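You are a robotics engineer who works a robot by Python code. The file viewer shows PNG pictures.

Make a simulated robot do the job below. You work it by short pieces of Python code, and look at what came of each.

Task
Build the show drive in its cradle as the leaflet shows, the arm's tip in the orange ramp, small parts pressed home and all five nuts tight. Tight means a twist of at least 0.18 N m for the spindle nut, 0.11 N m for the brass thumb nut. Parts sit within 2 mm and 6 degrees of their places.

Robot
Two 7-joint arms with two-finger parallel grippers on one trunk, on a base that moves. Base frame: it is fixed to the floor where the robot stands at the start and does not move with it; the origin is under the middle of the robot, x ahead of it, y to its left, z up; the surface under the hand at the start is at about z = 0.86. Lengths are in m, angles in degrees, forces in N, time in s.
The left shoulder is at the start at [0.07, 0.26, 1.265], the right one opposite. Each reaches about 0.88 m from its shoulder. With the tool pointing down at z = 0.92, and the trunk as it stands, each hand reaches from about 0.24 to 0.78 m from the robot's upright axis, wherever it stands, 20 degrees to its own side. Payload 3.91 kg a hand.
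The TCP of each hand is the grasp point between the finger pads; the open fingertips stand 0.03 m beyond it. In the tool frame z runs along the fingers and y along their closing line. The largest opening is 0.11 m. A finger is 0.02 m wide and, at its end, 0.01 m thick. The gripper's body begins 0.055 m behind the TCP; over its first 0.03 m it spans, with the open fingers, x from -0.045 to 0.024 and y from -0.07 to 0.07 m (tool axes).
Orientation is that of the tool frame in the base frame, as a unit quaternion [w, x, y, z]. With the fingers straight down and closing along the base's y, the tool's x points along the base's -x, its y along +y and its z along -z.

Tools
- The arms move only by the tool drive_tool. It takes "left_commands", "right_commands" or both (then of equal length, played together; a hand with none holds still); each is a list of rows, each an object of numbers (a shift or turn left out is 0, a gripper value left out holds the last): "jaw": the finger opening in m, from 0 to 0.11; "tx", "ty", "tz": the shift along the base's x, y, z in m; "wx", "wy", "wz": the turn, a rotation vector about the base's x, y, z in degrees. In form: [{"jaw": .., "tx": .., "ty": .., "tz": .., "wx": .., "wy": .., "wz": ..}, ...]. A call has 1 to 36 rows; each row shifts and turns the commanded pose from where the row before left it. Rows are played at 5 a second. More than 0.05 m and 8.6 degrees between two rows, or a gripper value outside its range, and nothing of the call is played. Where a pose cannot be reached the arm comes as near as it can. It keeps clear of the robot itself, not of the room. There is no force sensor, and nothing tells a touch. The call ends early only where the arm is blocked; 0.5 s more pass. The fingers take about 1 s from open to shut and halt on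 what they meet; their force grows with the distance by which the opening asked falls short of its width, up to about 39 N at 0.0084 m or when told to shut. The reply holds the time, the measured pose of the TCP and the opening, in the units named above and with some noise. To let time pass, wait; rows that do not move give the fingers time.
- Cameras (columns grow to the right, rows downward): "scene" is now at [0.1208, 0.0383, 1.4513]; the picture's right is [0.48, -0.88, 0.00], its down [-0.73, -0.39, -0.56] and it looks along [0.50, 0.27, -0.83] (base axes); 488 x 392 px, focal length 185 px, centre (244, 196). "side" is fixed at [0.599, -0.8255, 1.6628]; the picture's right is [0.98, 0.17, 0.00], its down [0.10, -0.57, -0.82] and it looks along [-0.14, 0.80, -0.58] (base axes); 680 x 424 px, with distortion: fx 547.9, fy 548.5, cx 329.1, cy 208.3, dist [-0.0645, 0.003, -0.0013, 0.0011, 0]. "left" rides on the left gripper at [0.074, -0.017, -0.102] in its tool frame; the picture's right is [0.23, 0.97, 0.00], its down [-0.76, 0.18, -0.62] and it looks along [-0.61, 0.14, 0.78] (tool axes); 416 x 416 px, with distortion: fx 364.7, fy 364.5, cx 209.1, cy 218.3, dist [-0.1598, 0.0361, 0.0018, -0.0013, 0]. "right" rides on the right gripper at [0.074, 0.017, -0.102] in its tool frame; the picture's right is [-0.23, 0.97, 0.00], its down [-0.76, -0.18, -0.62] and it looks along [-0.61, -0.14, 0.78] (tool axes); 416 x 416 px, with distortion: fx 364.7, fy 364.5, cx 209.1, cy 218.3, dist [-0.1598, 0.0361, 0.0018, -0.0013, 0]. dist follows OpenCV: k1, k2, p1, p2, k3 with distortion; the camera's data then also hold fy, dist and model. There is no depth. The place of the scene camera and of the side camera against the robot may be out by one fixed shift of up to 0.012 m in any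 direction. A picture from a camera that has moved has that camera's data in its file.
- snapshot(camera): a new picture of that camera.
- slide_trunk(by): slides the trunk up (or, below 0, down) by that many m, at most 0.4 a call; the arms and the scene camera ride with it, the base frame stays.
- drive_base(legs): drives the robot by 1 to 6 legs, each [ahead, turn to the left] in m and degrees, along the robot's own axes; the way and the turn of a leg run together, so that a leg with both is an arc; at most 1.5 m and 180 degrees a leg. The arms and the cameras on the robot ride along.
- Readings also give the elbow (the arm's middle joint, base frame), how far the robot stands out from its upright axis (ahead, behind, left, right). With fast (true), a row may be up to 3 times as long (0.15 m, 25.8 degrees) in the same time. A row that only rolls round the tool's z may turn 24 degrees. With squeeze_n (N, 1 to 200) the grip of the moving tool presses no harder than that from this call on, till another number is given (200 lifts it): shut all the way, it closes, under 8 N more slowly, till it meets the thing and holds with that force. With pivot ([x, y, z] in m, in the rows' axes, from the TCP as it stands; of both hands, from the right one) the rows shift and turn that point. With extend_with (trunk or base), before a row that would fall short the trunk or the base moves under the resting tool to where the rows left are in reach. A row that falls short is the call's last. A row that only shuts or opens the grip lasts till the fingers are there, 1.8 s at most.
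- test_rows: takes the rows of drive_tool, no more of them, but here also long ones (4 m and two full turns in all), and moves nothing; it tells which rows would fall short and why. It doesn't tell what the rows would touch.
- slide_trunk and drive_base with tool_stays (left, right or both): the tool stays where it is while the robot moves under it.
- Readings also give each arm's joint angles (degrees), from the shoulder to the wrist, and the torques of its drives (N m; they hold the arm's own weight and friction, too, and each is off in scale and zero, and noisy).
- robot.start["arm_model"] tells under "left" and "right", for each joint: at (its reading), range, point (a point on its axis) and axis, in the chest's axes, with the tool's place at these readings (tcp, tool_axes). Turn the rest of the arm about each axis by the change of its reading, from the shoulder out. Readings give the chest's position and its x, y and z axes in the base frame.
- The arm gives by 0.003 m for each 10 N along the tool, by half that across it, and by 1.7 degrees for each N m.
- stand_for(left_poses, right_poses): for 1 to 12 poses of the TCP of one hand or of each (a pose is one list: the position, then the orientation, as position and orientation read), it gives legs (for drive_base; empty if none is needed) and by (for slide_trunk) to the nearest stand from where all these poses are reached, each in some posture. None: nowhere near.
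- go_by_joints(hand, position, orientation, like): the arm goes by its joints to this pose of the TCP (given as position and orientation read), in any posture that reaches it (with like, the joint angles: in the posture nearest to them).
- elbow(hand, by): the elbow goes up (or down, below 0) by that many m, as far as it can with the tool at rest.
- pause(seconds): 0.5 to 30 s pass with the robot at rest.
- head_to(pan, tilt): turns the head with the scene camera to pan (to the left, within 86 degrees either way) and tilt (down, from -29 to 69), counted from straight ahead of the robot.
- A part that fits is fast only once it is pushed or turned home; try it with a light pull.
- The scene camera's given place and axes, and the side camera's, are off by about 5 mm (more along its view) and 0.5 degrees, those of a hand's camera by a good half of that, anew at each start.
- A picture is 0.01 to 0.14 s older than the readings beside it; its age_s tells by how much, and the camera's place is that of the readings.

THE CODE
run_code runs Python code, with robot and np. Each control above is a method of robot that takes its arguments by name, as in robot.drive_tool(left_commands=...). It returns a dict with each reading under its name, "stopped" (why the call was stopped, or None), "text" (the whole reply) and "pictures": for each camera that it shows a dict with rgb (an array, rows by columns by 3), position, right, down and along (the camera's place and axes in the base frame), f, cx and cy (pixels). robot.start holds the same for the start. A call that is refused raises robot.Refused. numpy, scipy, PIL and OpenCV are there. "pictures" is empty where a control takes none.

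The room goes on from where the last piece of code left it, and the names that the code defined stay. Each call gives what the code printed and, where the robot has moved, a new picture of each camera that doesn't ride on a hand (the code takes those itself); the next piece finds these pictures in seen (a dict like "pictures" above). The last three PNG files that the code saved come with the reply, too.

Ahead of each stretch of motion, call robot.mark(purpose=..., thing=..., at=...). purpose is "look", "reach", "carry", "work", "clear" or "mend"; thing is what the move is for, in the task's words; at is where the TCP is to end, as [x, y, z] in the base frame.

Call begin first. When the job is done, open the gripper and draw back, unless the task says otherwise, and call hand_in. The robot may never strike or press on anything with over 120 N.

Request:
begin()

```text
The code runs in /workdir/runs/start0.
time_s: 0.0
left_position: [0.5538, 0.2601, 1.0826]
left_orientation: [0.0, 0.0, 1.0, 0.0]
left_finger_gap: 0.1102
left_joint angles: [108.5, 31.9, -105.2, 94.3, -83.6, 15.2, 151.1]
left_joint torques: [23.11, 0.27, 5.94, -2.1, 0.1, -0.01, -0.06]
left_elbow: [0.3919, 0.4332, 1.3628]
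right_position: [0.3825, -0.0534, 1.2132]
right_orientation: [-0.001, -0.001, 1.0, 0.001]
right_finger_gap: 0.1098
right_joint angles: [122.8, 10.5, -84.8, 117.5, -83.6, 33.6, -159.5]
right_joint torques: [18.06, 2.86, 6.32, -3.95, -0.1, 0.03, 0.0]
right_elbow: [0.3872, -0.299, 1.4738]
trunk travel left (down, up): [-0.775, 0.165]
robot x, y, heading: [-0.0004, 0.0023, 0.1]
stands out: [0.606, 0.284, 0.511, 0.364]
chest position: [-0.0003, -0.0011, 1.2648]
chest axes: [[1.0, 0.0, -0.0002], [0.0, 1.0, -0.0001], [0.0002, 0.0001, 1.0]]
head pan, tilt: [28.4, 55.6]
at 0 s; pictures: scene, side
```

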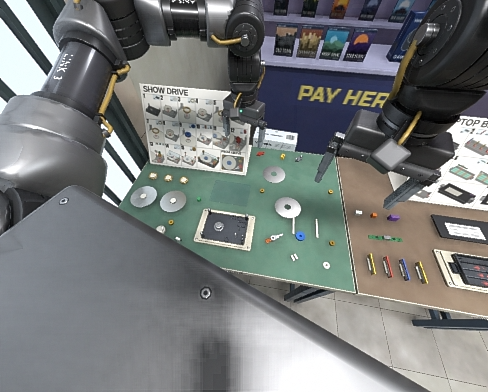

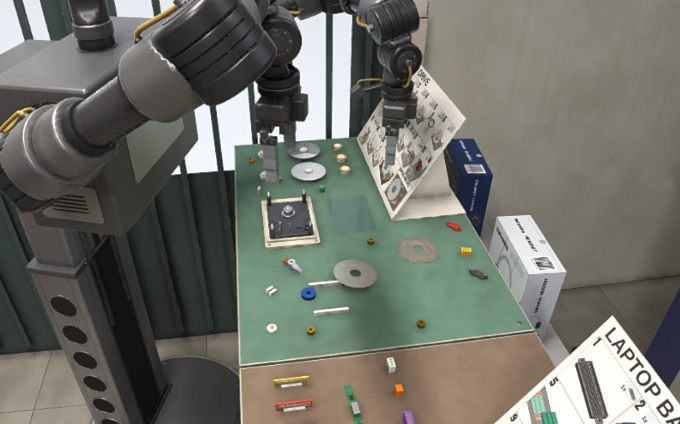

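```python
from PIL import Image
import cv2, json
def save(p,name,scale=2,crop=None):
    im=p['rgb'] if isinstance(p,dict) else p
    if crop: im=im[crop[1]:crop[3],crop[0]:crop[2]]
    im=cv2.resize(im,None,fx=scale,fy=scale,interpolation=cv2.INTER_CUBIC)
    Image.fromarray(im).save(name)
print(robot.start.keys())
print(robot.start['arm_model'])
P={}
for c in ['scene','side','left','right']:
    r=robot.snapshot(camera=c)
    P[c]=r['pictures'][c]
    print(c,{k:v for k,v in P[c].items() if k!='rgb'})
save(P['left'],'l.png',2);save(P['right'],'r.png',2);save(P['scene'],'s.png',5,(110,70,370,310))
```

```text
dict_keys(['stopped', 'text', 'time_s', 'left_position', 'left_orientation', 'left_finger_gap', 'left_joint angles', 'left_joint torques', 'left_elbow', 'right_position', 'right_orientation', 'right_finger_gap', 'right_joint angles', 'right_joint torques', 'right_elbow', 'trunk travel left (down, up)', 'robot x, y, heading', 'stands out', 'chest position', 'chest axes', 'head pan, tilt', 'pictures', 'arm_model'])
{'left': {'at': [108.46, 31.93, -105.2, 94.29, -83.65, 15.18, 151.13], 'range': [[-66.0, 170.0], [-23.0, 147.0], [-147.0, 147.0], [2.0, 144.0], [-84.0, 84.0], [-115.0, 115.0], [-172.0, 172.0]], 'point': [[0.0698, 0.1877, 0.0001], [0.0698, 0.26, 0.0001], [0.1611, 0.3201, 0.0306], [0.3919, 0.4348, 0.0992], [0.5354, 0.2505, 0.0825], [0.5532, 0.2603, 0.0077], [0.5532, 0.2603, -0.0473]], 'axis': [[0.0, -1.0, -0.0001], [-0.3168, -0.0001, 0.9485], [-0.8049, -0.5289, -0.2689], [0.1742, 0.2226, -0.9592], [-0.8451, -0.4662, -0.2617], [-0.4831, 0.8756, 0.0001], [0.0001, -0.0001, 1.0]], 'slides': [False, False, False, False, False, False, False], 'tcp': [0.5532, 0.2603, -0.1823], 'tool_axes': [[-1.0, -0.0002, 0.0001], [-0.0002, 1.0, 0.0001], [-0.0001, 0.0001, -1.0]]},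 'right': {'at': [122.83, 10.47, -84.77, 117.53, -83.65, 33.61, -159.51], 'range': [[-66.0, 170.0], [-23.0, 147.0], [-147.0, 147.0], [2.0, 144.0], [-84.0, 84.0], [-115.0, 115.0], [-172.0, 172.0]], 'point': [[0.0698, -0.1879, 0.0001], [0.0698, -0.2603, 0.0001], [0.1636, -0.2809, 0.0606], [0.3856, -0.2987, 0.2073], [0.3422, -0.0686, 0.2032], [0.3824, -0.0535, 0.1387], [0.3824, -0.0535, 0.0837]], 'axis': [[0.0, -1.0, -0.0001], [0.5424, 0.0001, -0.8401], [0.8262, -0.1817, 0.5333], [-0.554, -0.0898, 0.8277], [0.78, 0.2915, 0.5537], [-0.3505, 0.9366, 0.0006], [0.0001, 0.0007, -1.0]], 'slides': [False, False, False, False, False, False, False], 'tcp': [0.3824, -0.0534, -0.0513], 'tool_axes': [[-1.0, -0.0004, -0.0001], [-0.0004, 1.0, 0.0007], [0.0001, 0.0007, -1.0]]}}
scene {'position': array([0.1208, 0.0383, 1.4513]), 'right': array([ 0.4763, -0.8793,  0.    ]), 'down': array([-0.726 , -0.3933, -0.5641]), 'along': array([ 0.496 ,  0.2687, -0.8257]), 'f': 184.6, 'cx': 244.0, 'cy': 196.0, 'age_s': 0.122}
side {'position': array([ 0.599 , -0.8255,  1.6628]), 'right': array([0.9847, 0.1744, 0.    ]), 'down': array([ 0.1007, -0.5684, -0.8165]), 'along': array([-0.1424,  0.804 , -0.5773]), 'f': 547.9, 'cx': 329.1, 'cy': 208.3, 'fy': 548.5, 'dist': array([-0.0645,  0.003 , -0.0013,  0.0011,  0.    ]), 'model': 'radial', 'age_s': 0.103}
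left {'position': array([0.4801, 0.2442, 1.1845]), 'right': array([-0.2291,  0.9734, -0.0018]), 'down': array([0.7618, 0.1805, 0.6222]), 'along': array([ 0.606 ,  0.1412, -0.7829]), 'f': 364.7, 'cx': 209.1, 'cy': 218.3, 'fy': 364.5, 'dist': array([-0.1598,  0.0361,  0.0018, -0.0013,  0.    ]), 'model': 'radial', 'age_s': 0.132}
right {'position': array([ 0.3102, -0.0369,  1.3149]), 'right': array([ 2.266e-01,  9.739e-01, -8.000e-04]), 'down': array([ 0.7624, -0.1769,  0.6225]), 'along': array([ 0.6061, -0.1416, -0.7826]), 'f': 364.7, 'cx': 209.1, 'cy': 218.3, 'fy': 364.5, 'dist': array([-0.1598,  0.0361,  0.0018, -0.0013,  0.    ]), 'model': 'radial', 'age_s': 0.125}
at 0 s; pictures: l.png, r.png, s.png
```

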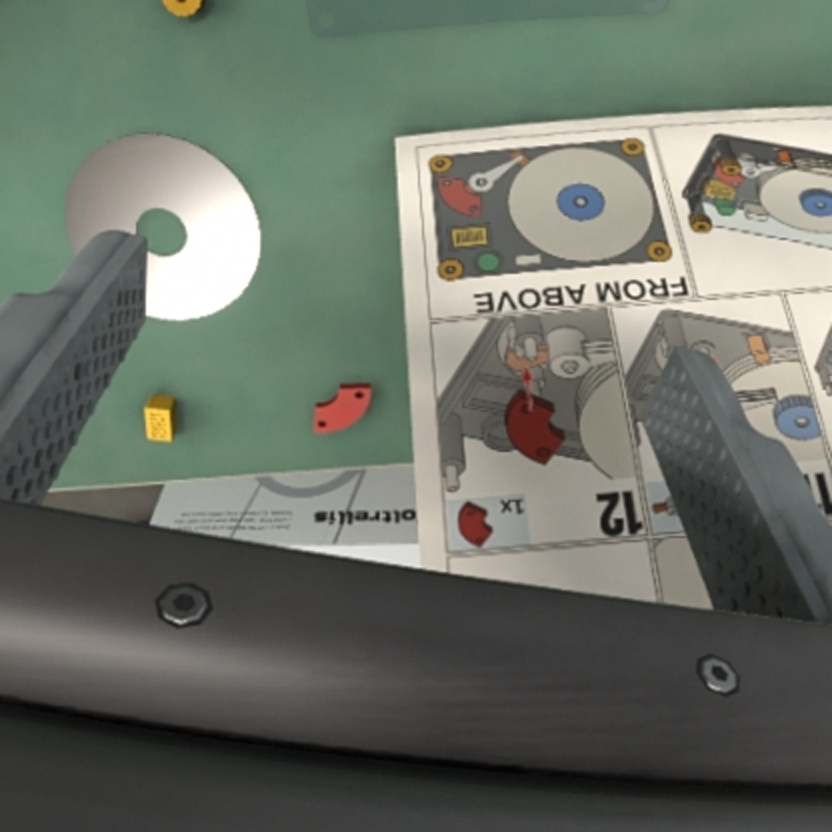

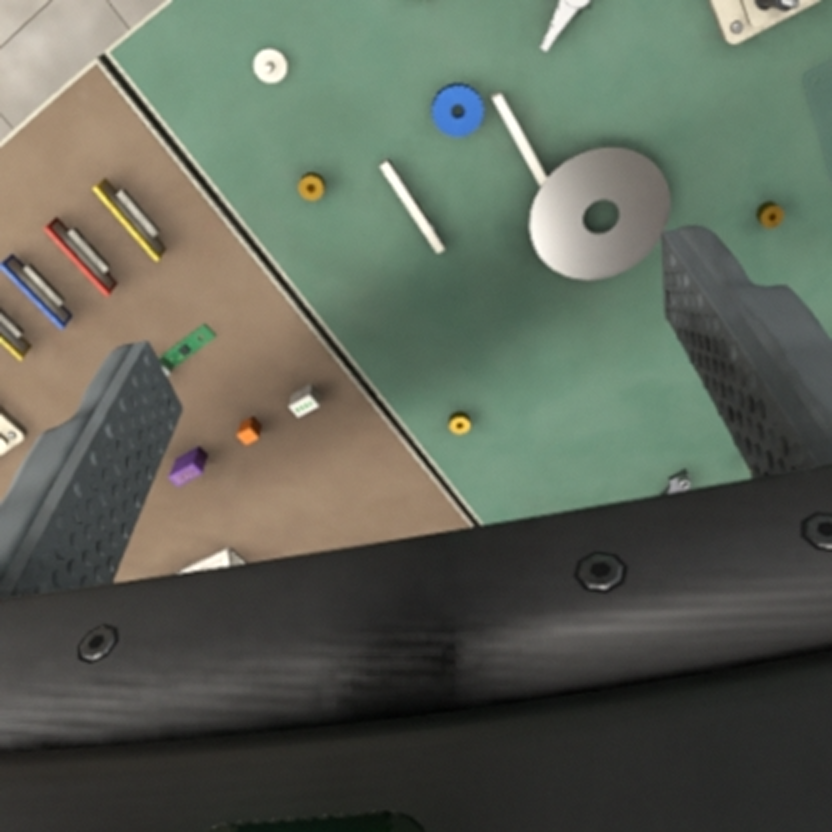

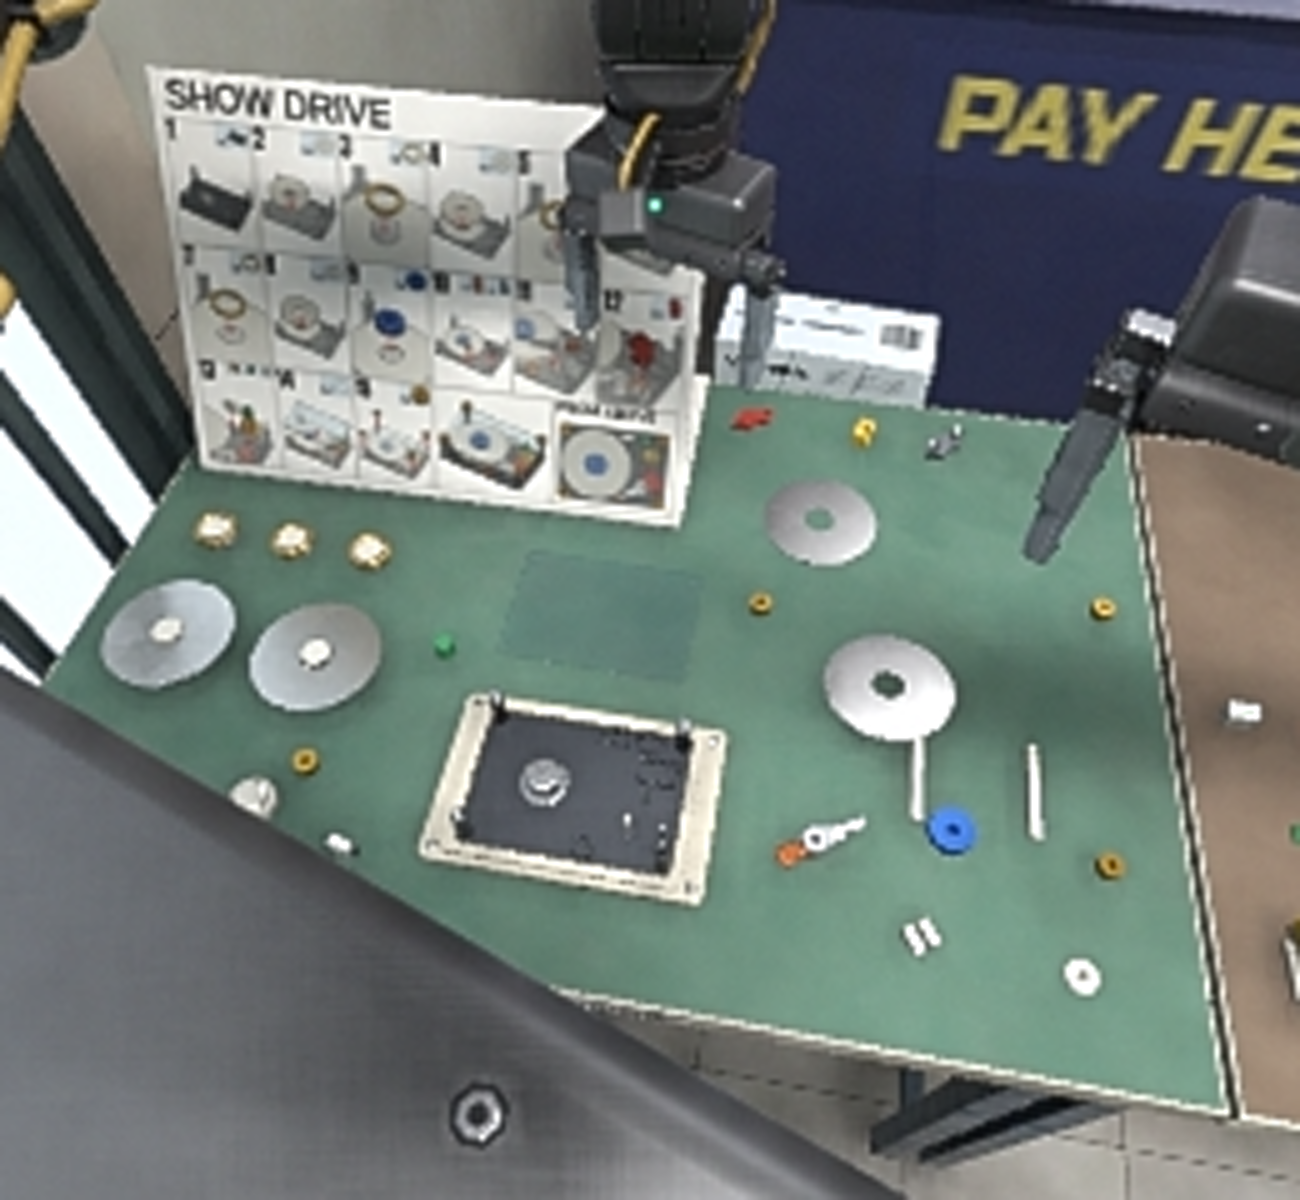

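```python
from scipy.spatial.transform import Rotation as Rot
def KD(p):
    K=np.array([[p['f'],0,p['cx']],[0,p.get('fy',p['f']),p['cy']],[0,0,1.]])
    D=np.array(p.get('dist',np.zeros(5)),float)
    return K,D
def CR(p):
    R=np.array([p['right'],p['down'],p['along']],float)
    U,S,Vt=np.linalg.svd(R); return U@Vt
def proj(p,X):
    X=np.atleast_2d(np.array(X,float)); K,D=KD(p)
    c=(X-p['position'])@CR(p).T
    x=c[:,0]/c[:,2];y=c[:,1]/c[:,2];r2=x*x+y*y
    k1,k2,p1,p2,k3=D
    f=1+k1*r2+k2*r2*r2+k3*r2**3
    xd=x*f+2*p1*x*y+p2*(r2+2*x*x); yd=y*f+p1*(r2+2*y*y)+2*p2*x*y
    o=np.stack([K[0,0]*xd+K[0,2],K[1,1]*yd+K[1,2]],1)
    o[(c[:,2]<=0)|(r2>3.5)]=-1e4
    return o
def ray(p,uv):
    K,D=KD(p)
    u=cv2.undistortPointsIter(np.array(uv,float).reshape(-1,1,2),K,D,None,None,(cv2.TERM_CRITERIA_COUNT|cv2.TERM_CRITERIA_EPS,50,1e-10)).reshape(-1,2)
    d=np.c_[u,np.ones(len(u))]@CR(p)
    return d/np.linalg.norm(d,axis=1,keepdims=True)
def onz(p,uv,z):
    d=ray(p,uv); t=(z-p['position'][2])/d[:,2]
    return p['position']+d*t[:,None]
def tri(obs):
    A=np.zeros((3,3));b=np.zeros(3)
    for p,uv in obs:
        d=ray(p,uv)[0]; M=np.eye(3)-np.outer(d,d); A+=M;b+=M@p['position']
    X=np.linalg.solve(A,b)
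    return X,[np.round(proj(p,X)[0]-np.array(uv),1) for p,uv in obs]
def ortho(p,x0,x1,y0,y1,z,res=0.0005,grid=0.05,name=None):
    # picture: up = +x, left = +y
    xs=np.arange(x1,x0,-res);ys=np.arange(y1,y0,-res)
    Y,X=np.meshgrid(ys,xs)
    uv=proj(p,np.c_[X.ravel(),Y.ravel(),np.full(X.size,z)]).astype(np.float32)
    im=cv2.remap(p['rgb'],uv[:,0].reshape(X.shape),uv[:,1].reshape(X.shape),cv2.INTER_CUBIC)
    im=np.ascontiguousarray(im)
    if grid:
        for x in np.arange(np.ceil(x0/grid)*grid,x1,grid):
            r=int(round((x1-x)/res)); cv2.line(im,(0,r),(14,r),(255,255,0),1); cv2.putText(im,'%.3f'%x,(16,r+4),0,0.4,(255,255,0),1)
            for y in np.arange(np.ceil(y0/grid)*grid,y1,grid):
                c=int(round((y1-y)/res)); cv2.drawMarker(im,(c,r),(255,0,255),cv2.MARKER_CROSS,5,1)
        for y in np.arange(np.ceil(y0/grid)*grid,y1,grid):
            c=int(round((y1-y)/res)); cv2.line(im,(c,0),(c,14),(255,255,0),1); cv2.putText(im,'%.3f'%y,(c-18,26),0,0.4,(255,255,0),1)
    if name: Image.fromarray(im).save(name)
    return im
save(P['side'],'side.png',4,(220,60,550,380))
ortho(P['scene'],0.1,0.8,-0.2,0.75,0.86,0.0008,name='o1.png')
ortho(P['side'],0.1,0.8,-0.2,0.75,0.86,0.0008,name='o2.png');
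```

```text
at 0 s; pictures: side.png, o1.png, o2.png
```

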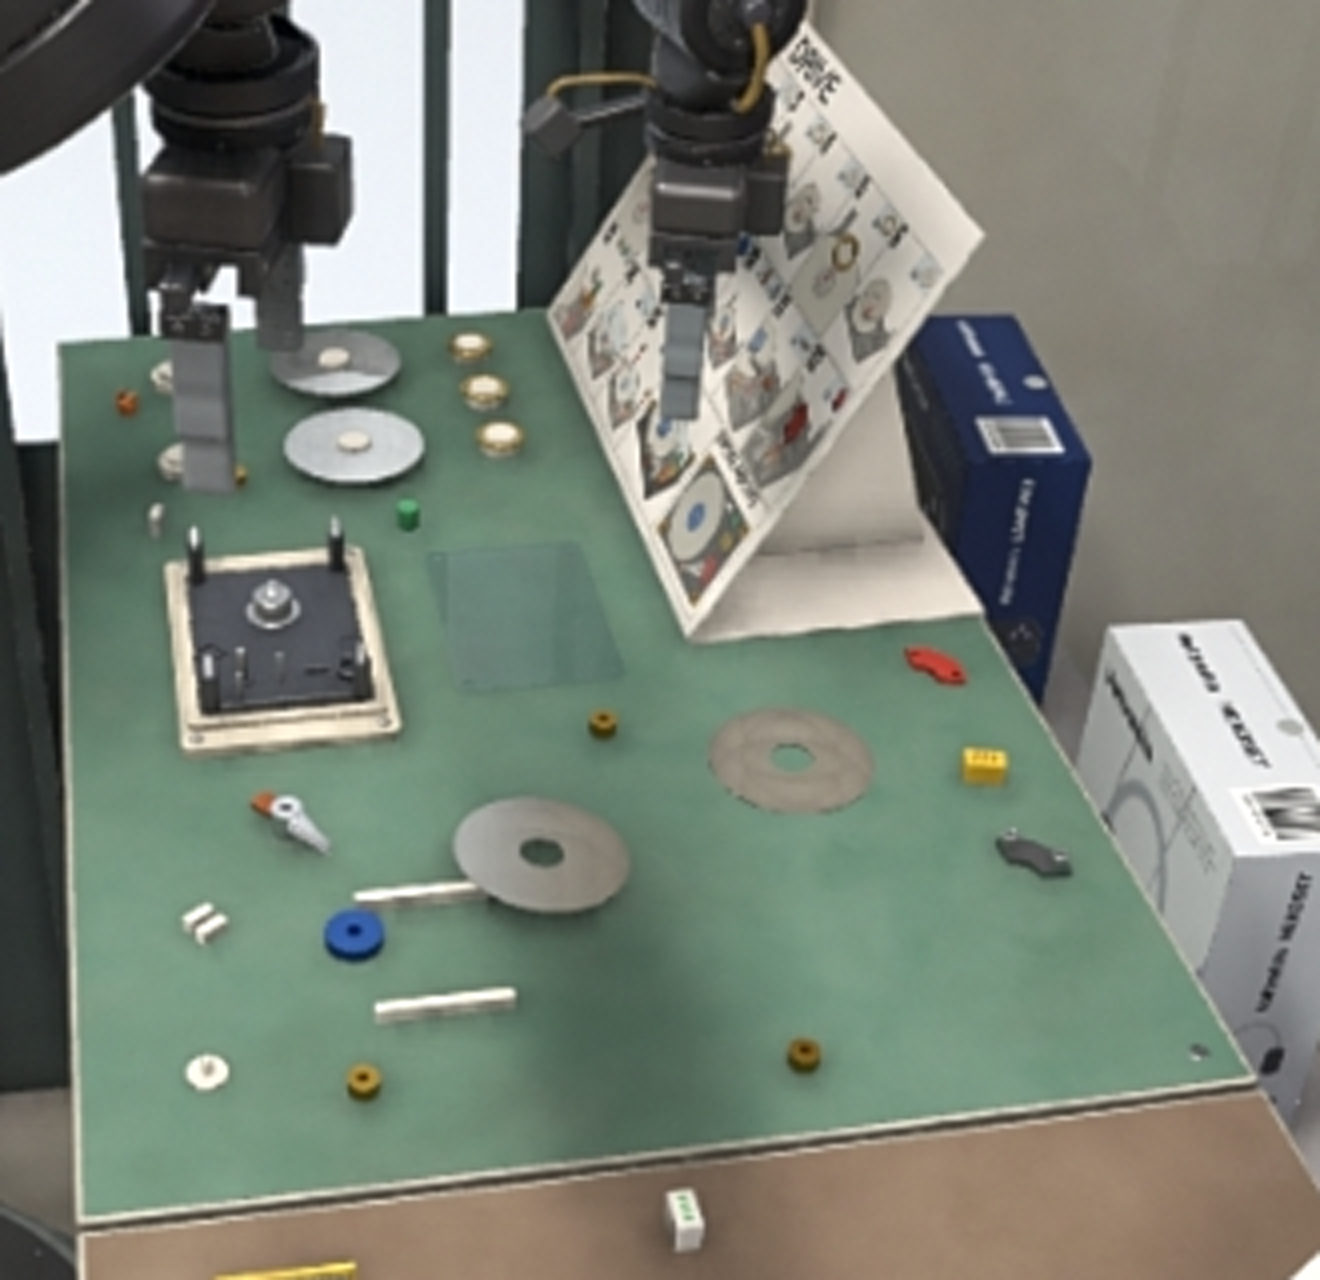

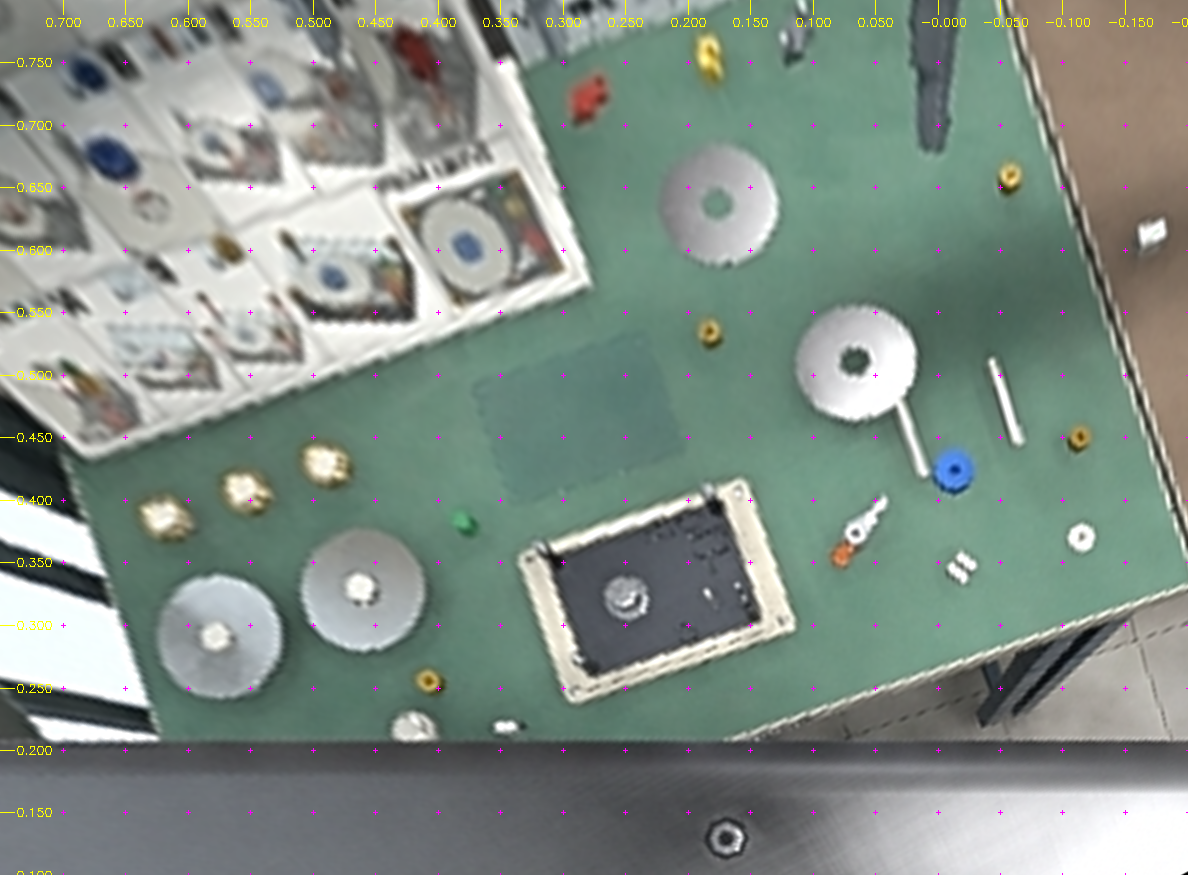

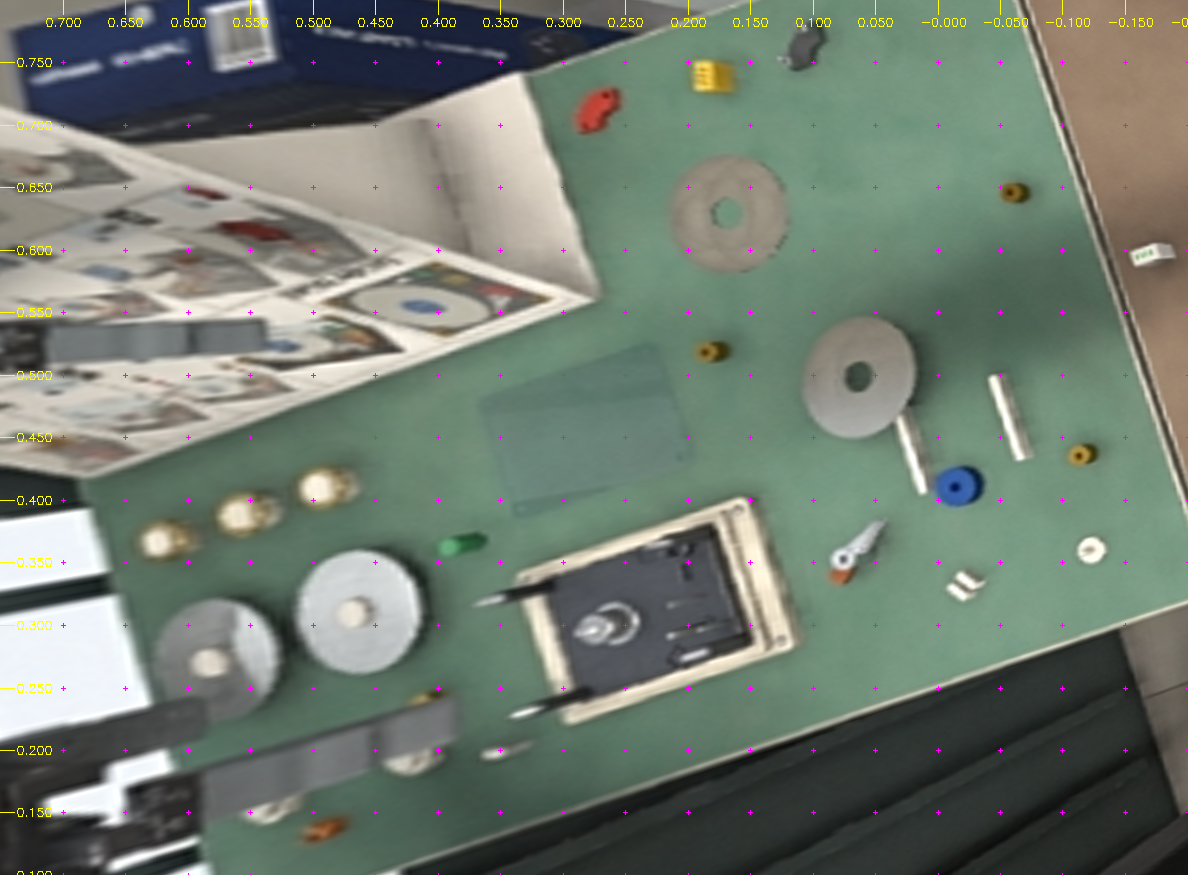

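```python
BL,e=tri([(P['scene'],(150,163.6)),(P['side'],(357,139.5))]);print(BL,e)
BR,e=tri([(P['scene'],(246,175)),(P['side'],(393,219.3)),(P['left'],(198,68.5))]);print(BR,e)
print(onz(P['left'],(198,68.5),0.86),onz(P['scene'],(246,175),0.86),onz(P['side'],(393,219.3),0.86))
ex=(BL-BR);ex[2]=0;ex/=np.linalg.norm(ex); print(ex,np.degrees(np.arctan2(-ex[0],ex[1])))
def hit(p,uv,X0,n):
    d=ray(p,uv); t=((X0-p['position'])@n)/(d@n); return p['position']+d*t[:,None]
TR=hit(P['side'],(466.3,118.3),BR,ex)[0];TL=hit(P['scene'],(139.6,83),BL,ex)[0]
print(TR,TL,np.linalg.norm(TR-BR),np.linalg.norm(TL-BL),np.linalg.norm(BL-BR))
R0=np.diag([-1.,1,-1])
def ori(yaw,tilt=0,side=0):
    return Rot.from_euler('z',yaw,degrees=True).as_matrix()@Rot.from_euler('y',-tilt,degrees=True).as_matrix()@Rot.from_euler('x',side,degrees=True).as_matrix()@R0
def q2R(q): return Rot.from_quat([q[1],q[2],q[3],q[0]]).as_matrix()
def R2q(R):
    q=Rot.from_matrix(R).as_quat(); return [float(q[3]),float(q[0]),float(q[1]),float(q[2])]
CAMT={}
for h in ['left','right']:
    Rt=q2R(robot.start[h+'_orientation']);pt=np.array(robot.start[h+'_position'])
    p=robot.start['pictures'].get(h,P[h])
    CAMT[h]=(Rt.T@(p['position']-pt),CR(p)@Rt)
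    print(h,CAMT[h])
def fakecam(h,pos,R):
    p=dict(P[h]); p['position']=np.array(pos)+R@CAMT[h][0]
    M=CAMT[h][1]@R.T; p['right'],p['down'],p['along']=M
    return p
for pos,yaw,tilt in [((0.38,0.44,1.12),18,30),((0.36,0.44,1.13),18,35),((0.40,0.44,1.10),18,35),((0.33,0.42,1.15),18,32)]:
    c=fakecam('left',pos,ori(yaw,tilt)); print(pos,tilt,c['position'].round(3),proj(c,[BL,BR,TR,TL]).round(0).tolist())
```

```text
[0.42421159 0.66610041 0.8658042 ] [array([0.3, 0.9]), array([ 0.7, -1.1])]
[0.56490764 0.26078974 0.87254738] [array([1.9, 0.7]), array([ 0.1, -1. ]), array([ 7.8, -0.3])]
[[0.57015142 0.25488381 0.86      ]] [[0.57406838 0.27427147 0.86      ]] [[0.56455313 0.27378395 0.86      ]]
[-0.32793511  0.94470025  0.        ] 19.14349263342629
[0.70592018 0.30973962 1.1289573 ] [0.57392002 0.71806891 1.12692137] 0.29669289606271715 0.3054431523851612 0.429089261545831
left (array([ 0.0737, -0.0159, -0.1019]), array([[ 0.22912512,  0.9733953 ,  0.00180835],
       [-0.76178068,  0.18046957, -0.62219043],
       [-0.60596359,  0.14118189,  0.78286385]]))
right (array([ 0.07246987,  0.01684799, -0.10152188]), array([[-0.22855848,  0.97352756,  0.00226077],
       [-0.76078981, -0.1771634 , -0.62434926],
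       [-0.60742068, -0.14442028,  0.78114205]]))
(0.38, 0.44, 1.12) 30 [0.276 0.389 1.171] [[401.0, 64.0], [-22.0, -25.0], [-60.0, 275.0], [335.0, 335.0]]
(0.36, 0.44, 1.13) 35 [0.252 0.388 1.171] [[396.0, 46.0], [-20.0, -43.0], [-47.0, 246.0], [324.0, 306.0]]
(0.4, 0.44, 1.1) 35 [0.292 0.388 1.141] [[433.0, 47.0], [-36.0, -58.0], [-62.0, 270.0], [348.0, 333.0]]
(0.33, 0.42, 1.15) 32 [0.224 0.369 1.197] [[377.0, 68.0], [8.0, -9.0], [-25.0, 251.0], [317.0, 306.0]]
at 0 s; pictures: none, as the robot has not moved
```

```python
import time
LAST={}
def upd(r):
    for k,v in r.items():
        if k not in('pictures','text'): LAST[k]=v
    return r
def snap(c,n=1):
    ps=[];rs=[]
    for i in range(n):
        r=upd(robot.snapshot(camera=c)); ps.append(r['pictures'][c]); rs.append(r)
    p=dict(ps[-1])
    p['rgb']=np.clip(np.mean([q['rgb'].astype(float) for q in ps],0)+0.5,0,255).astype(np.uint8)
    for k in ['position','right','down','along']: p[k]=np.mean([q[k] for q in ps],0)
    for h in ['left','right']:
        p[h+'_p']=np.mean([r[h+'_position'] for r in rs],0)
        p[h+'_R']=Rot.from_matrix([q2R(r[h+'_orientation']) for r in rs]).mean().as_matrix()
        p[h+'_gap']=np.mean([r[h+'_finger_gap'] for r in rs])
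    p['cam']=c
    p['all']=[(q['position'],r['left_position'],r['left_orientation']) for q,r in zip(ps,rs)]
    return p
p=snap('left',8)
for a in p['all']: print(a)
print(LAST['time_s'])
print(p['left_R'].T@(p['position']-p['left_p']))
for pos,yaw,tilt in [((0.43,0.35,1.11),19,28),((0.42,0.36,1.12),19,30),((0.37,0.50,1.12),19,30),((0.38,0.50,1.12),22,28)]:
    c=fakecam('left',pos,ori(yaw,tilt)); print(pos,tilt,c['position'].round(3),proj(c,[BL,BR,TR,TL,(BL+BR)/2,(TL+TR)/2]).round(0).tolist())
```

```text
Traceback (most recent call last):
  File "code4", line 22, in <module>
    p=snap('left',8)
  File "code4", line 16, in snap
    p[h+'_p']=np.mean([r[h+'_position'] for r in rs],0)
                       ~^^^^^^^^^^^^^^^
KeyError: 'left_position'
at 0 s; pictures: none, as the robot has not moved
```

```python
for i in range(3):
    r=robot.snapshot(camera='left'); print(r.keys(), r['text']); print({k:v for k,v in r['pictures']['left'].items() if k in('position','along','right','age_s')})
print([m for m in dir(robot) if not m.startswith('_')])
for pos,yaw,tilt in [((0.43,0.35,1.11),19,28),((0.42,0.36,1.12),19,30),((0.37,0.50,1.12),19,30),((0.38,0.50,1.12),22,28)]:
    c=fakecam('left',pos,ori(yaw,tilt)); print(pos,tilt,c['position'].round(3),proj(c,[BL,BR,TR,TL,(BL+BR)/2,(TL+TR)/2]).round(0).tolist())
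print(robot.start['text'])
```

```text
dict_keys(['stopped', 'text', 'taken', 'pictures']) taken
{'position': array([0.4801, 0.2442, 1.1845]), 'right': array([-0.2291,  0.9734, -0.0018]), 'along': array([ 0.606 ,  0.1412, -0.7829]), 'age_s': 0.132}
dict_keys(['stopped', 'text', 'taken', 'pictures']) taken
{'position': array([0.4801, 0.2442, 1.1845]), 'right': array([-0.2291,  0.9734, -0.0018]), 'along': array([ 0.606 ,  0.1412, -0.7829]), 'age_s': 0.132}
dict_keys(['stopped', 'text', 'taken', 'pictures']) taken
{'position': array([0.4801, 0.2442, 1.1845]), 'right': array([-0.2291,  0.9734, -0.0018]), 'along': array([ 0.606 ,  0.1412, -0.7829]), 'age_s': 0.132}
['Refused', 'start']
(0.43, 0.35, 1.11) 28 [0.328 0.298 1.165] [[480.0, 97.0], [73.0, -13.0], [19.0, 308.0], [413.0, 358.0], [304.0, 38.0], [239.0, 341.0]]
(0.42, 0.36, 1.12) 30 [0.317 0.308 1.171] [[470.0, 83.0], [64.0, -26.0], [14.0, 288.0], [400.0, 341.0], [292.0, 24.0], [227.0, 322.0]]
(0.37, 0.5, 1.12) 30 [0.267 0.448 1.171] [[353.0, 41.0], [-93.0, -51.0], [-126.0, 260.0], [285.0, 329.0], [136.0, -14.0], [81.0, 299.0]]
(0.38, 0.5, 1.12) 28 [0.281 0.443 1.175] [[348.0, 48.0], [-108.0, -69.0], [-156.0, 260.0], [276.0, 336.0], [134.0, -16.0], [67.0, 304.0]]
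time_s: 0.0
left_position: [0.5538, 0.2601, 1.0826]
left_orientation: [0.0, 0.0, 1.0, 0.0]
left_finger_gap: 0.1102
left_joint angles: [108.5, 31.9, -105.2, 94.3, -83.6, 15.2, 151.1]
left_joint torques: [23.11, 0.27, 5.94, -2.1, 0.1, -0.01, -0.06]
left_elbow: [0.3919, 0.4332, 1.3628]
right_position: [0.3825, -0.0534, 1.2132]
right_orientation: [-0.001, -0.001, 1.0, 0.001]
right_finger_gap: 0.1098
right_joint angles: [122.8, 10.5, -84.8, 117.5, -83.6, 33.6, -159.5]
right_joint torques: [18.06, 2.86, 6.32, -3.95, -0.1, 0.03, 0.0]
right_elbow: [0.3872, -0.299, 1.4738]
trunk travel left (down, up): [-0.775, 0.165]
robot x, y, heading: [-0.0004, 0.0023, 0.1]
stands out: [0.606, 0.284, 0.511, 0.364]
chest position: [-0.0003, -0.0011, 1.2648]
chest axes: [[1.0, 0.0, -0.0002], [0.0, 1.0, -0.0001], [0.0002, 0.0001, 1.0]]
head pan, tilt: [28.4, 55.6]
at 0 s; pictures: none, as the robot has not moved
```

```python
def snap(c,n=1):
    ps=[robot.snapshot(camera=c)['pictures'][c] for i in range(n)]
    p=dict(ps[-1])
    p['rgb']=np.clip(np.mean([q['rgb'].astype(float) for q in ps],0)+0.5,0,255).astype(np.uint8)
    p['cam']=c
    if c in('left','right'):
        p['cmd']=(CMD[c][0].copy(),CMD[c][1].copy())
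        p['meas']=(np.array(LAST[c+'_position']),q2R(LAST[c+'_orientation']));p['gap']=LAST[c+'_finger_gap']
    return p
upd(robot.start)
CMD={h:[np.array(robot.start[h+'_position']),q2R(robot.start[h+'_orientation'])] for h in['left','right']}
a=robot.snapshot(camera='left')['pictures']['left']['rgb'].astype(float);b=robot.snapshot(camera='left')['pictures']['left']['rgb'].astype(float)
print('frame diff',np.abs(a-b).mean())
def mkrows(p0,R0_,wps,v=0.04,w=7.5,ease=True):
    """wps: list of (pos,R,jaw or None[,v]); returns rows; flowing through the waypoints"""
    rows=[];p=np.array(p0,float);R=R0_
    for wp in wps:
        p1=p if wp[0] is None else np.array(wp[0],float); R1=R if wp[1] is None else wp[1]
        jaw=wp[2] if len(wp)>2 else None; vv=wp[3] if len(wp)>3 else v
        rv=Rot.from_matrix(R1@R.T).as_rotvec(degrees=True); d=p1-p
        n=max(1,int(np.ceil(np.linalg.norm(d)/vv-1e-6)),int(np.ceil(np.linalg.norm(rv)/w-1e-6)))
        for i in range(n):
            row=dict(tx=d[0]/n,ty=d[1]/n,tz=d[2]/n,wx=rv[0]/n,wy=rv[1]/n,wz=rv[2]/n)
            if jaw is not None and i==0: row['jaw']=jaw
            rows.append({k:float(x) for k,x in row.items()})
        p=p1;R=R1
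    return rows,p,R
def status(h):
    p=np.array(LAST[h+'_position']);R=q2R(LAST[h+'_orientation'])
    print(h,'t=%.1f'%LAST['time_s'],'pos',p,'err mm',((p-CMD[h][0])*1000).round(1),'rot err',Rot.from_matrix(R@CMD[h][1].T).as_rotvec(degrees=True).round(2),'gap',LAST[h+'_finger_gap'],'q',LAST[h+'_joint angles'],'tau',LAST[h+'_joint torques'])
def test(h,wps,**kw):
    rows,p,R=mkrows(CMD[h][0],CMD[h][1],wps,v=2,w=170)
    r=robot.test_rows(**{h+'_commands':rows}); print(r['text']); return r
def go(h,wps,v=0.04,w=7.5,quiet=False,**kw):
    rows,p,R=mkrows(CMD[h][0],CMD[h][1],wps,v,w)
    return play(h,rows,quiet,**kw)
def play(h,rows,quiet=False,**kw):
    r=None
    for i in range(0,len(rows),36):
        part=rows[i:i+36]
        r=upd(robot.drive_tool(**{h+'_commands':part},**kw))
        for row in part:
            CMD[h][0]=CMD[h][0]+np.array([row.get('tx',0),row.get('ty',0),row.get('tz',0)])
            CMD[h][1]=Rot.from_rotvec([row.get('wx',0),row.get('wy',0),row.get('wz',0)],degrees=True).as_matrix()@CMD[h][1]
        if r['stopped']:
            print('STOPPED',r['stopped'],r['text']); break
    if not quiet: status(h)
    return r
A=(0.44,0.40,1.10)
test('left',[(A,ori(19,25))])
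test('left',[(A,ori(19,25)),((0.385,0.54,1.10),ori(19,25))])
```

```text
frame diff 2.511882473496055
left hand would fall short: row 1 (row 1: joint 5, 7 at its end (1 is at the shoulder); short by 0.073 m and 13.0 degrees; another posture of the arm reaches the last pose; with extend_with the robot looks for a place from which the rows are in reach)
left hand would fall short: row 1, 2 (row 1: joint 5, 7 at its end (1 is at the shoulder); short by 0.073 m and 13.0 degrees; another posture of the arm reaches the last pose; with extend_with the robot looks for a place from which the rows are in reach)
at 0 s; pictures: scene, side
```

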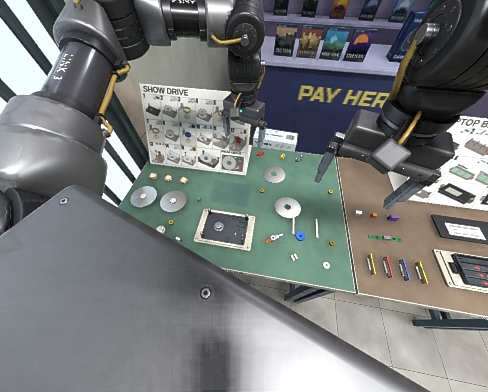

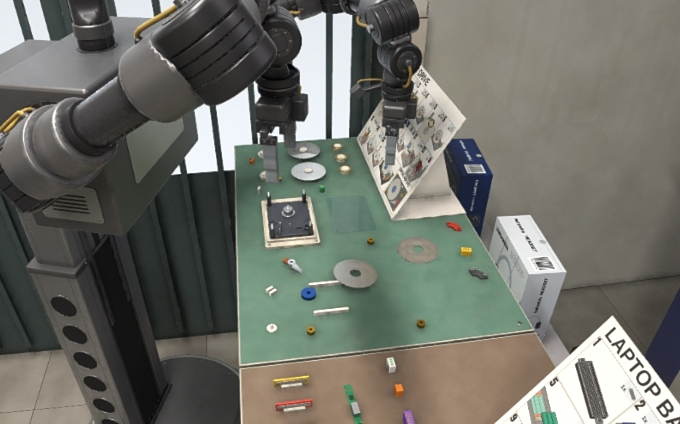

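```python
AM=robot.start['arm_model']
def rodr(a,t):
    K=np.array([[0,-a[2],a[1]],[a[2],0,-a[0]],[-a[1],a[0],0]]); return np.eye(3)+np.sin(t)*K+(1-np.cos(t))*K@K
def fk(h,q,chest=None,full=False):
    m=AM[h]; R=np.eye(3); t=np.zeros(3); pts=[];axs=[]
    for i in range(7):
        a=np.array(m['axis'][i]);a=a/np.linalg.norm(a);p=np.array(m['point'][i])
        pts.append(R@p+t);axs.append(R@a)
        Ri=rodr(a,np.radians(q[i]-m['at'][i])); t=R@(p-Ri@p)+t; R=R@Ri
    tcp=R@np.array(m['tcp'])+t; Rt=R@np.array(m['tool_axes']).T
    if chest is None: chest=(np.array(LAST['chest position']),np.array(LAST['chest axes']).T)
    c,C=chest
    tcp=C@tcp+c;Rt=C@Rt;pts=np.array(pts)@C.T+c;axs=np.array(axs)@C.T
    return (tcp,Rt,pts,axs) if full else (tcp,Rt)
def ik(h,pos,R,q0,chest=None,it=80,margin=1.0):
    rg=np.array(AM[h]['range']);lo=rg[:,0]+margin;hi=rg[:,1]-margin
    q=np.clip(np.array(q0,float),lo,hi)
    for k in range(it):
        p,Rt,pts,axs=fk(h,q,chest,True)
        e=np.r_[np.array(pos)-p,0.2*Rot.from_matrix(R@Rt.T).as_rotvec()]
        if np.linalg.norm(e)<2e-4: return q,True
        J=np.r_[np.cross(axs,p-pts).T,0.2*axs.T]
        act=np.ones(7)
        for _ in range(3):
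            Ja=J*act
            dq=Ja.T@np.linalg.solve(Ja@Ja.T+1e-4*np.eye(6),e)
            bad=((q<=lo+1e-6)&(dq<0))|((q>=hi-1e-6)&(dq>0))
            if not bad.any():break
            act[bad]=0
        dq=np.degrees(dq); s=np.abs(dq).max()
        if s>20:dq*=20/s
        q=np.clip(q+dq,lo,hi)
    return q,False
def marg(h,q):
    rg=np.array(AM[h]['range']); return np.minimum(q-rg[:,0],rg[:,1]-q)
def allik(h,pos,R,n=30,chest=None,seed=0):
    rs=np.random.RandomState(seed);rg=np.array(AM[h]['range']);out=[]
    for i in range(n):
        q,ok=ik(h,pos,R,rs.uniform(rg[:,0],rg[:,1]),chest)
        if ok: out.append(q)
    return sorted(out,key=lambda q:-marg(h,q).min())
print(fk('left',LAST['left_joint angles']))
for h in ['left','right']:
  for pos in [(0.32,0.225,0.91)]:
    for yaw in [19,-71,-161,109]:
        s=allik(h,pos,ori(yaw),20)
        print(h,pos,yaw,len(s))
        for q in s[:1]+s[len(s)//2:len(s)//2+1]+s[-1:]: print('   ',q.round(0),marg(h,q).min().round(0),'elbow',fk(h,q,full=True)[2][3].round(2))
s=allik('left',A,ori(19,25),20)
for q in s: print('   ',q.round(0),marg('left',q).min().round(0),'elbow',fk('left',q,full=True)[2][3].round(2))
```

```text
(array([0.55300247, 0.2587221 , 1.08268938]), array([[-9.99999199e-01,  1.21650758e-03,  4.59849845e-04],
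       [ 1.21617100e-03,  9.99999039e-01, -7.09761471e-04],
       [-4.60692835e-04, -7.09221645e-04, -9.99999677e-01]]))
left (0.32, 0.225, 0.91) 19 2
    [  84.   33. -108.  142.  -81.  -20. -143.] 2.0 elbow [0.4  0.44 1.22]
    [  83.   33. -106.  142.  -82.  -20. -143.] 2.0 elbow [0.4  0.44 1.21]
    [  83.   33. -106.  142.  -82.  -20. -143.] 2.0 elbow [0.4  0.44 1.21]
left (0.32, 0.225, 0.91) -71 0
left (0.32, 0.225, 0.91) -161 4
    [ 105.   19. -144.  140.  -45.  -24.   33.] 3.0 elbow [0.43 0.37 1.33]
    [  84.   33. -109.  142.  -80.  -20.   37.] 2.0 elbow [0.4  0.44 1.22]
    [  83.   33. -107.  142.  -81.  -20.   37.] 2.0 elbow [0.4  0.44 1.22]
left (0.32, 0.225, 0.91) 109 6
    [ 105.   20. -143.  140.  -45.  -24.  -57.] 4.0 elbow [0.43 0.37 1.33]
    [ 102.   22. -138.  141.  -50.  -23.  -56.] 3.0 elbow [0.42 0.38 1.32]
    [  82.   33. -106.  142.  -83.  -20.  -53.] 1.0 elbow [0.4  0.44 1.21]
right (0.32, 0.225, 0.91) 19 0
right (0.32, 0.225, 0.91) -71 0
right (0.32, 0.225, 0.91) -161 0
right (0.32, 0.225, 0.91) 109 0
at 0 s; pictures: none, as the robot has not moved
```

```python
import copy
def reachmap(h,dz,z,xs,ys):
    chest=(np.array([0,0,1.265+dz]),np.eye(3))
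    sg=1 if h=='left' else -1
    rg0=copy.deepcopy(AM[h]['range']); AM[h]['range'][6]=[-1000,1000]
    seeds=[[60,30,-90,90,-80,0,0],[80,10,-130,90,-40,0,0],[30,20,-20,60,-20,50,0],[100,0,-140,60,-30,30,0],[50,5,0,60,0,100,0]]
    out=np.zeros((len(xs),len(ys)));
    for i,x in enumerate(xs):
        for j,y in enumerate(ys):
            best=0
            for mg in [2,8,16]:
                okk=False
                for s in seeds:
                    q,ok=ik(h,(x,y,z),ori(0),s,chest,it=25,margin=mg)
                    if ok: okk=True;break
                if not okk:break
                best=mg
            out[i,j]=best
    AM[h]['range']=rg0
    return out
xs=np.arange(0.8,0.2,-0.075);ys=np.arange(0.6,-0.26,-0.1)
t=time.time()
for dz in [0,0.08,0.15]:
    print('dz',dz,'ys',ys.round(2))
    m=reachmap('left',dz,0.90,xs,ys)
    for x,row in zip(xs,m): print('%.3f'%x,' '.join('%4d'%v for v in row))
    print(time.time()-t)
```

```text
dz 0 ys [ 0.6  0.5  0.4  0.3  0.2  0.1  0.  -0.1 -0.2]
0.800    0    0    0    0    0    0    0    0    0
0.725    0    0    0   16   16    0    0    0    0
0.650    0    8   16   16   16   16    2    0    0
0.575   16   16   16   16   16   16    8    0    0
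0.500   16   16   16   16   16   16   16    2    0
0.425   16   16   16   16   16   16   16    2    0
0.350   16   16    8    8    8   16   16    2    0
0.275   16   16    2    0    0    2    8    0    0
0.200   16    8    0    0    0    0    2    0    0
10.094687700271606
dz 0.08 ys [ 0.6  0.5  0.4  0.3  0.2  0.1  0.  -0.1 -0.2]
0.800    0    0    0    0    0    0    0    0    0
0.725    0    0    0    0    0    0    0    0    0
0.650    0    8   16   16   16   16    2    0    0
0.575   16   16   16   16   16   16    8    0    0
0.500   16   16   16   16   16   16   16    2    0
0.425   16   16   16   16   16   16   16    2    0
0.350   16   16   16   16   16   16   16    2    0
0.275   16   16    8    8    8   16    8    2    0
0.200   16   16    2    0    2    8    2    0    0
19.564852714538574
dz 0.15 ys [ 0.6  0.5  0.4  0.3  0.2  0.1  0.  -0.1 -0.2]
0.800    0    0    0    0    0    0    0    0    0
0.725    0    0    0    0    0    0    0    0    0
0.650    0    0   16   16   16    8    0    0    0
0.575    8   16   16   16   16   16    8    0    0
0.500   16   16   16   16   16   16   16    2    0
0.425   16   16   16   16   16   16   16    2    0
0.350   16   16   16   16   16   16   16    8    0
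0.275   16   16   16   16   16   16    8    8    0
0.200   16   16   16    8    8    8    8    0    2
29.266070127487183
at 0 s; pictures: none, as the robot has not moved
```

```python
TA=np.radians(19)
def uv(X):
    X=np.atleast_2d(X); return np.c_[X[:,0]*np.cos(TA)+X[:,1]*np.sin(TA),-X[:,0]*np.sin(TA)+X[:,1]*np.cos(TA),X[:,2]].round(3)
S0=snap('side',8);C0=snap('scene',8)
print('wall foot',uv(onz(S0,[(170,339),(233,333),(20,355),(60,351)],0.0)))
print('table far-left corner etc',uv(onz(S0,[(235,146),(357,138),(239,366),(533,330),(465,213)],0.86)))
save(S0,'side.png',2);save(C0,'sc.png',2.6)
```

```text
wall foot [[-0.099  0.56   0.   ]
 [ 0.15   0.555  0.   ]
 [-0.679  0.557  0.   ]
 [-0.525  0.557 -0.   ]]
table far-left corner etc [[ 0.243  0.513  0.86 ]
 [ 0.619  0.505  0.86 ]
 [ 0.236 -0.318  0.86 ]
 [ 0.803 -0.322  0.86 ]
 [ 0.809  0.072  0.86 ]]
at 0 s; pictures: side.png, sc.png
```

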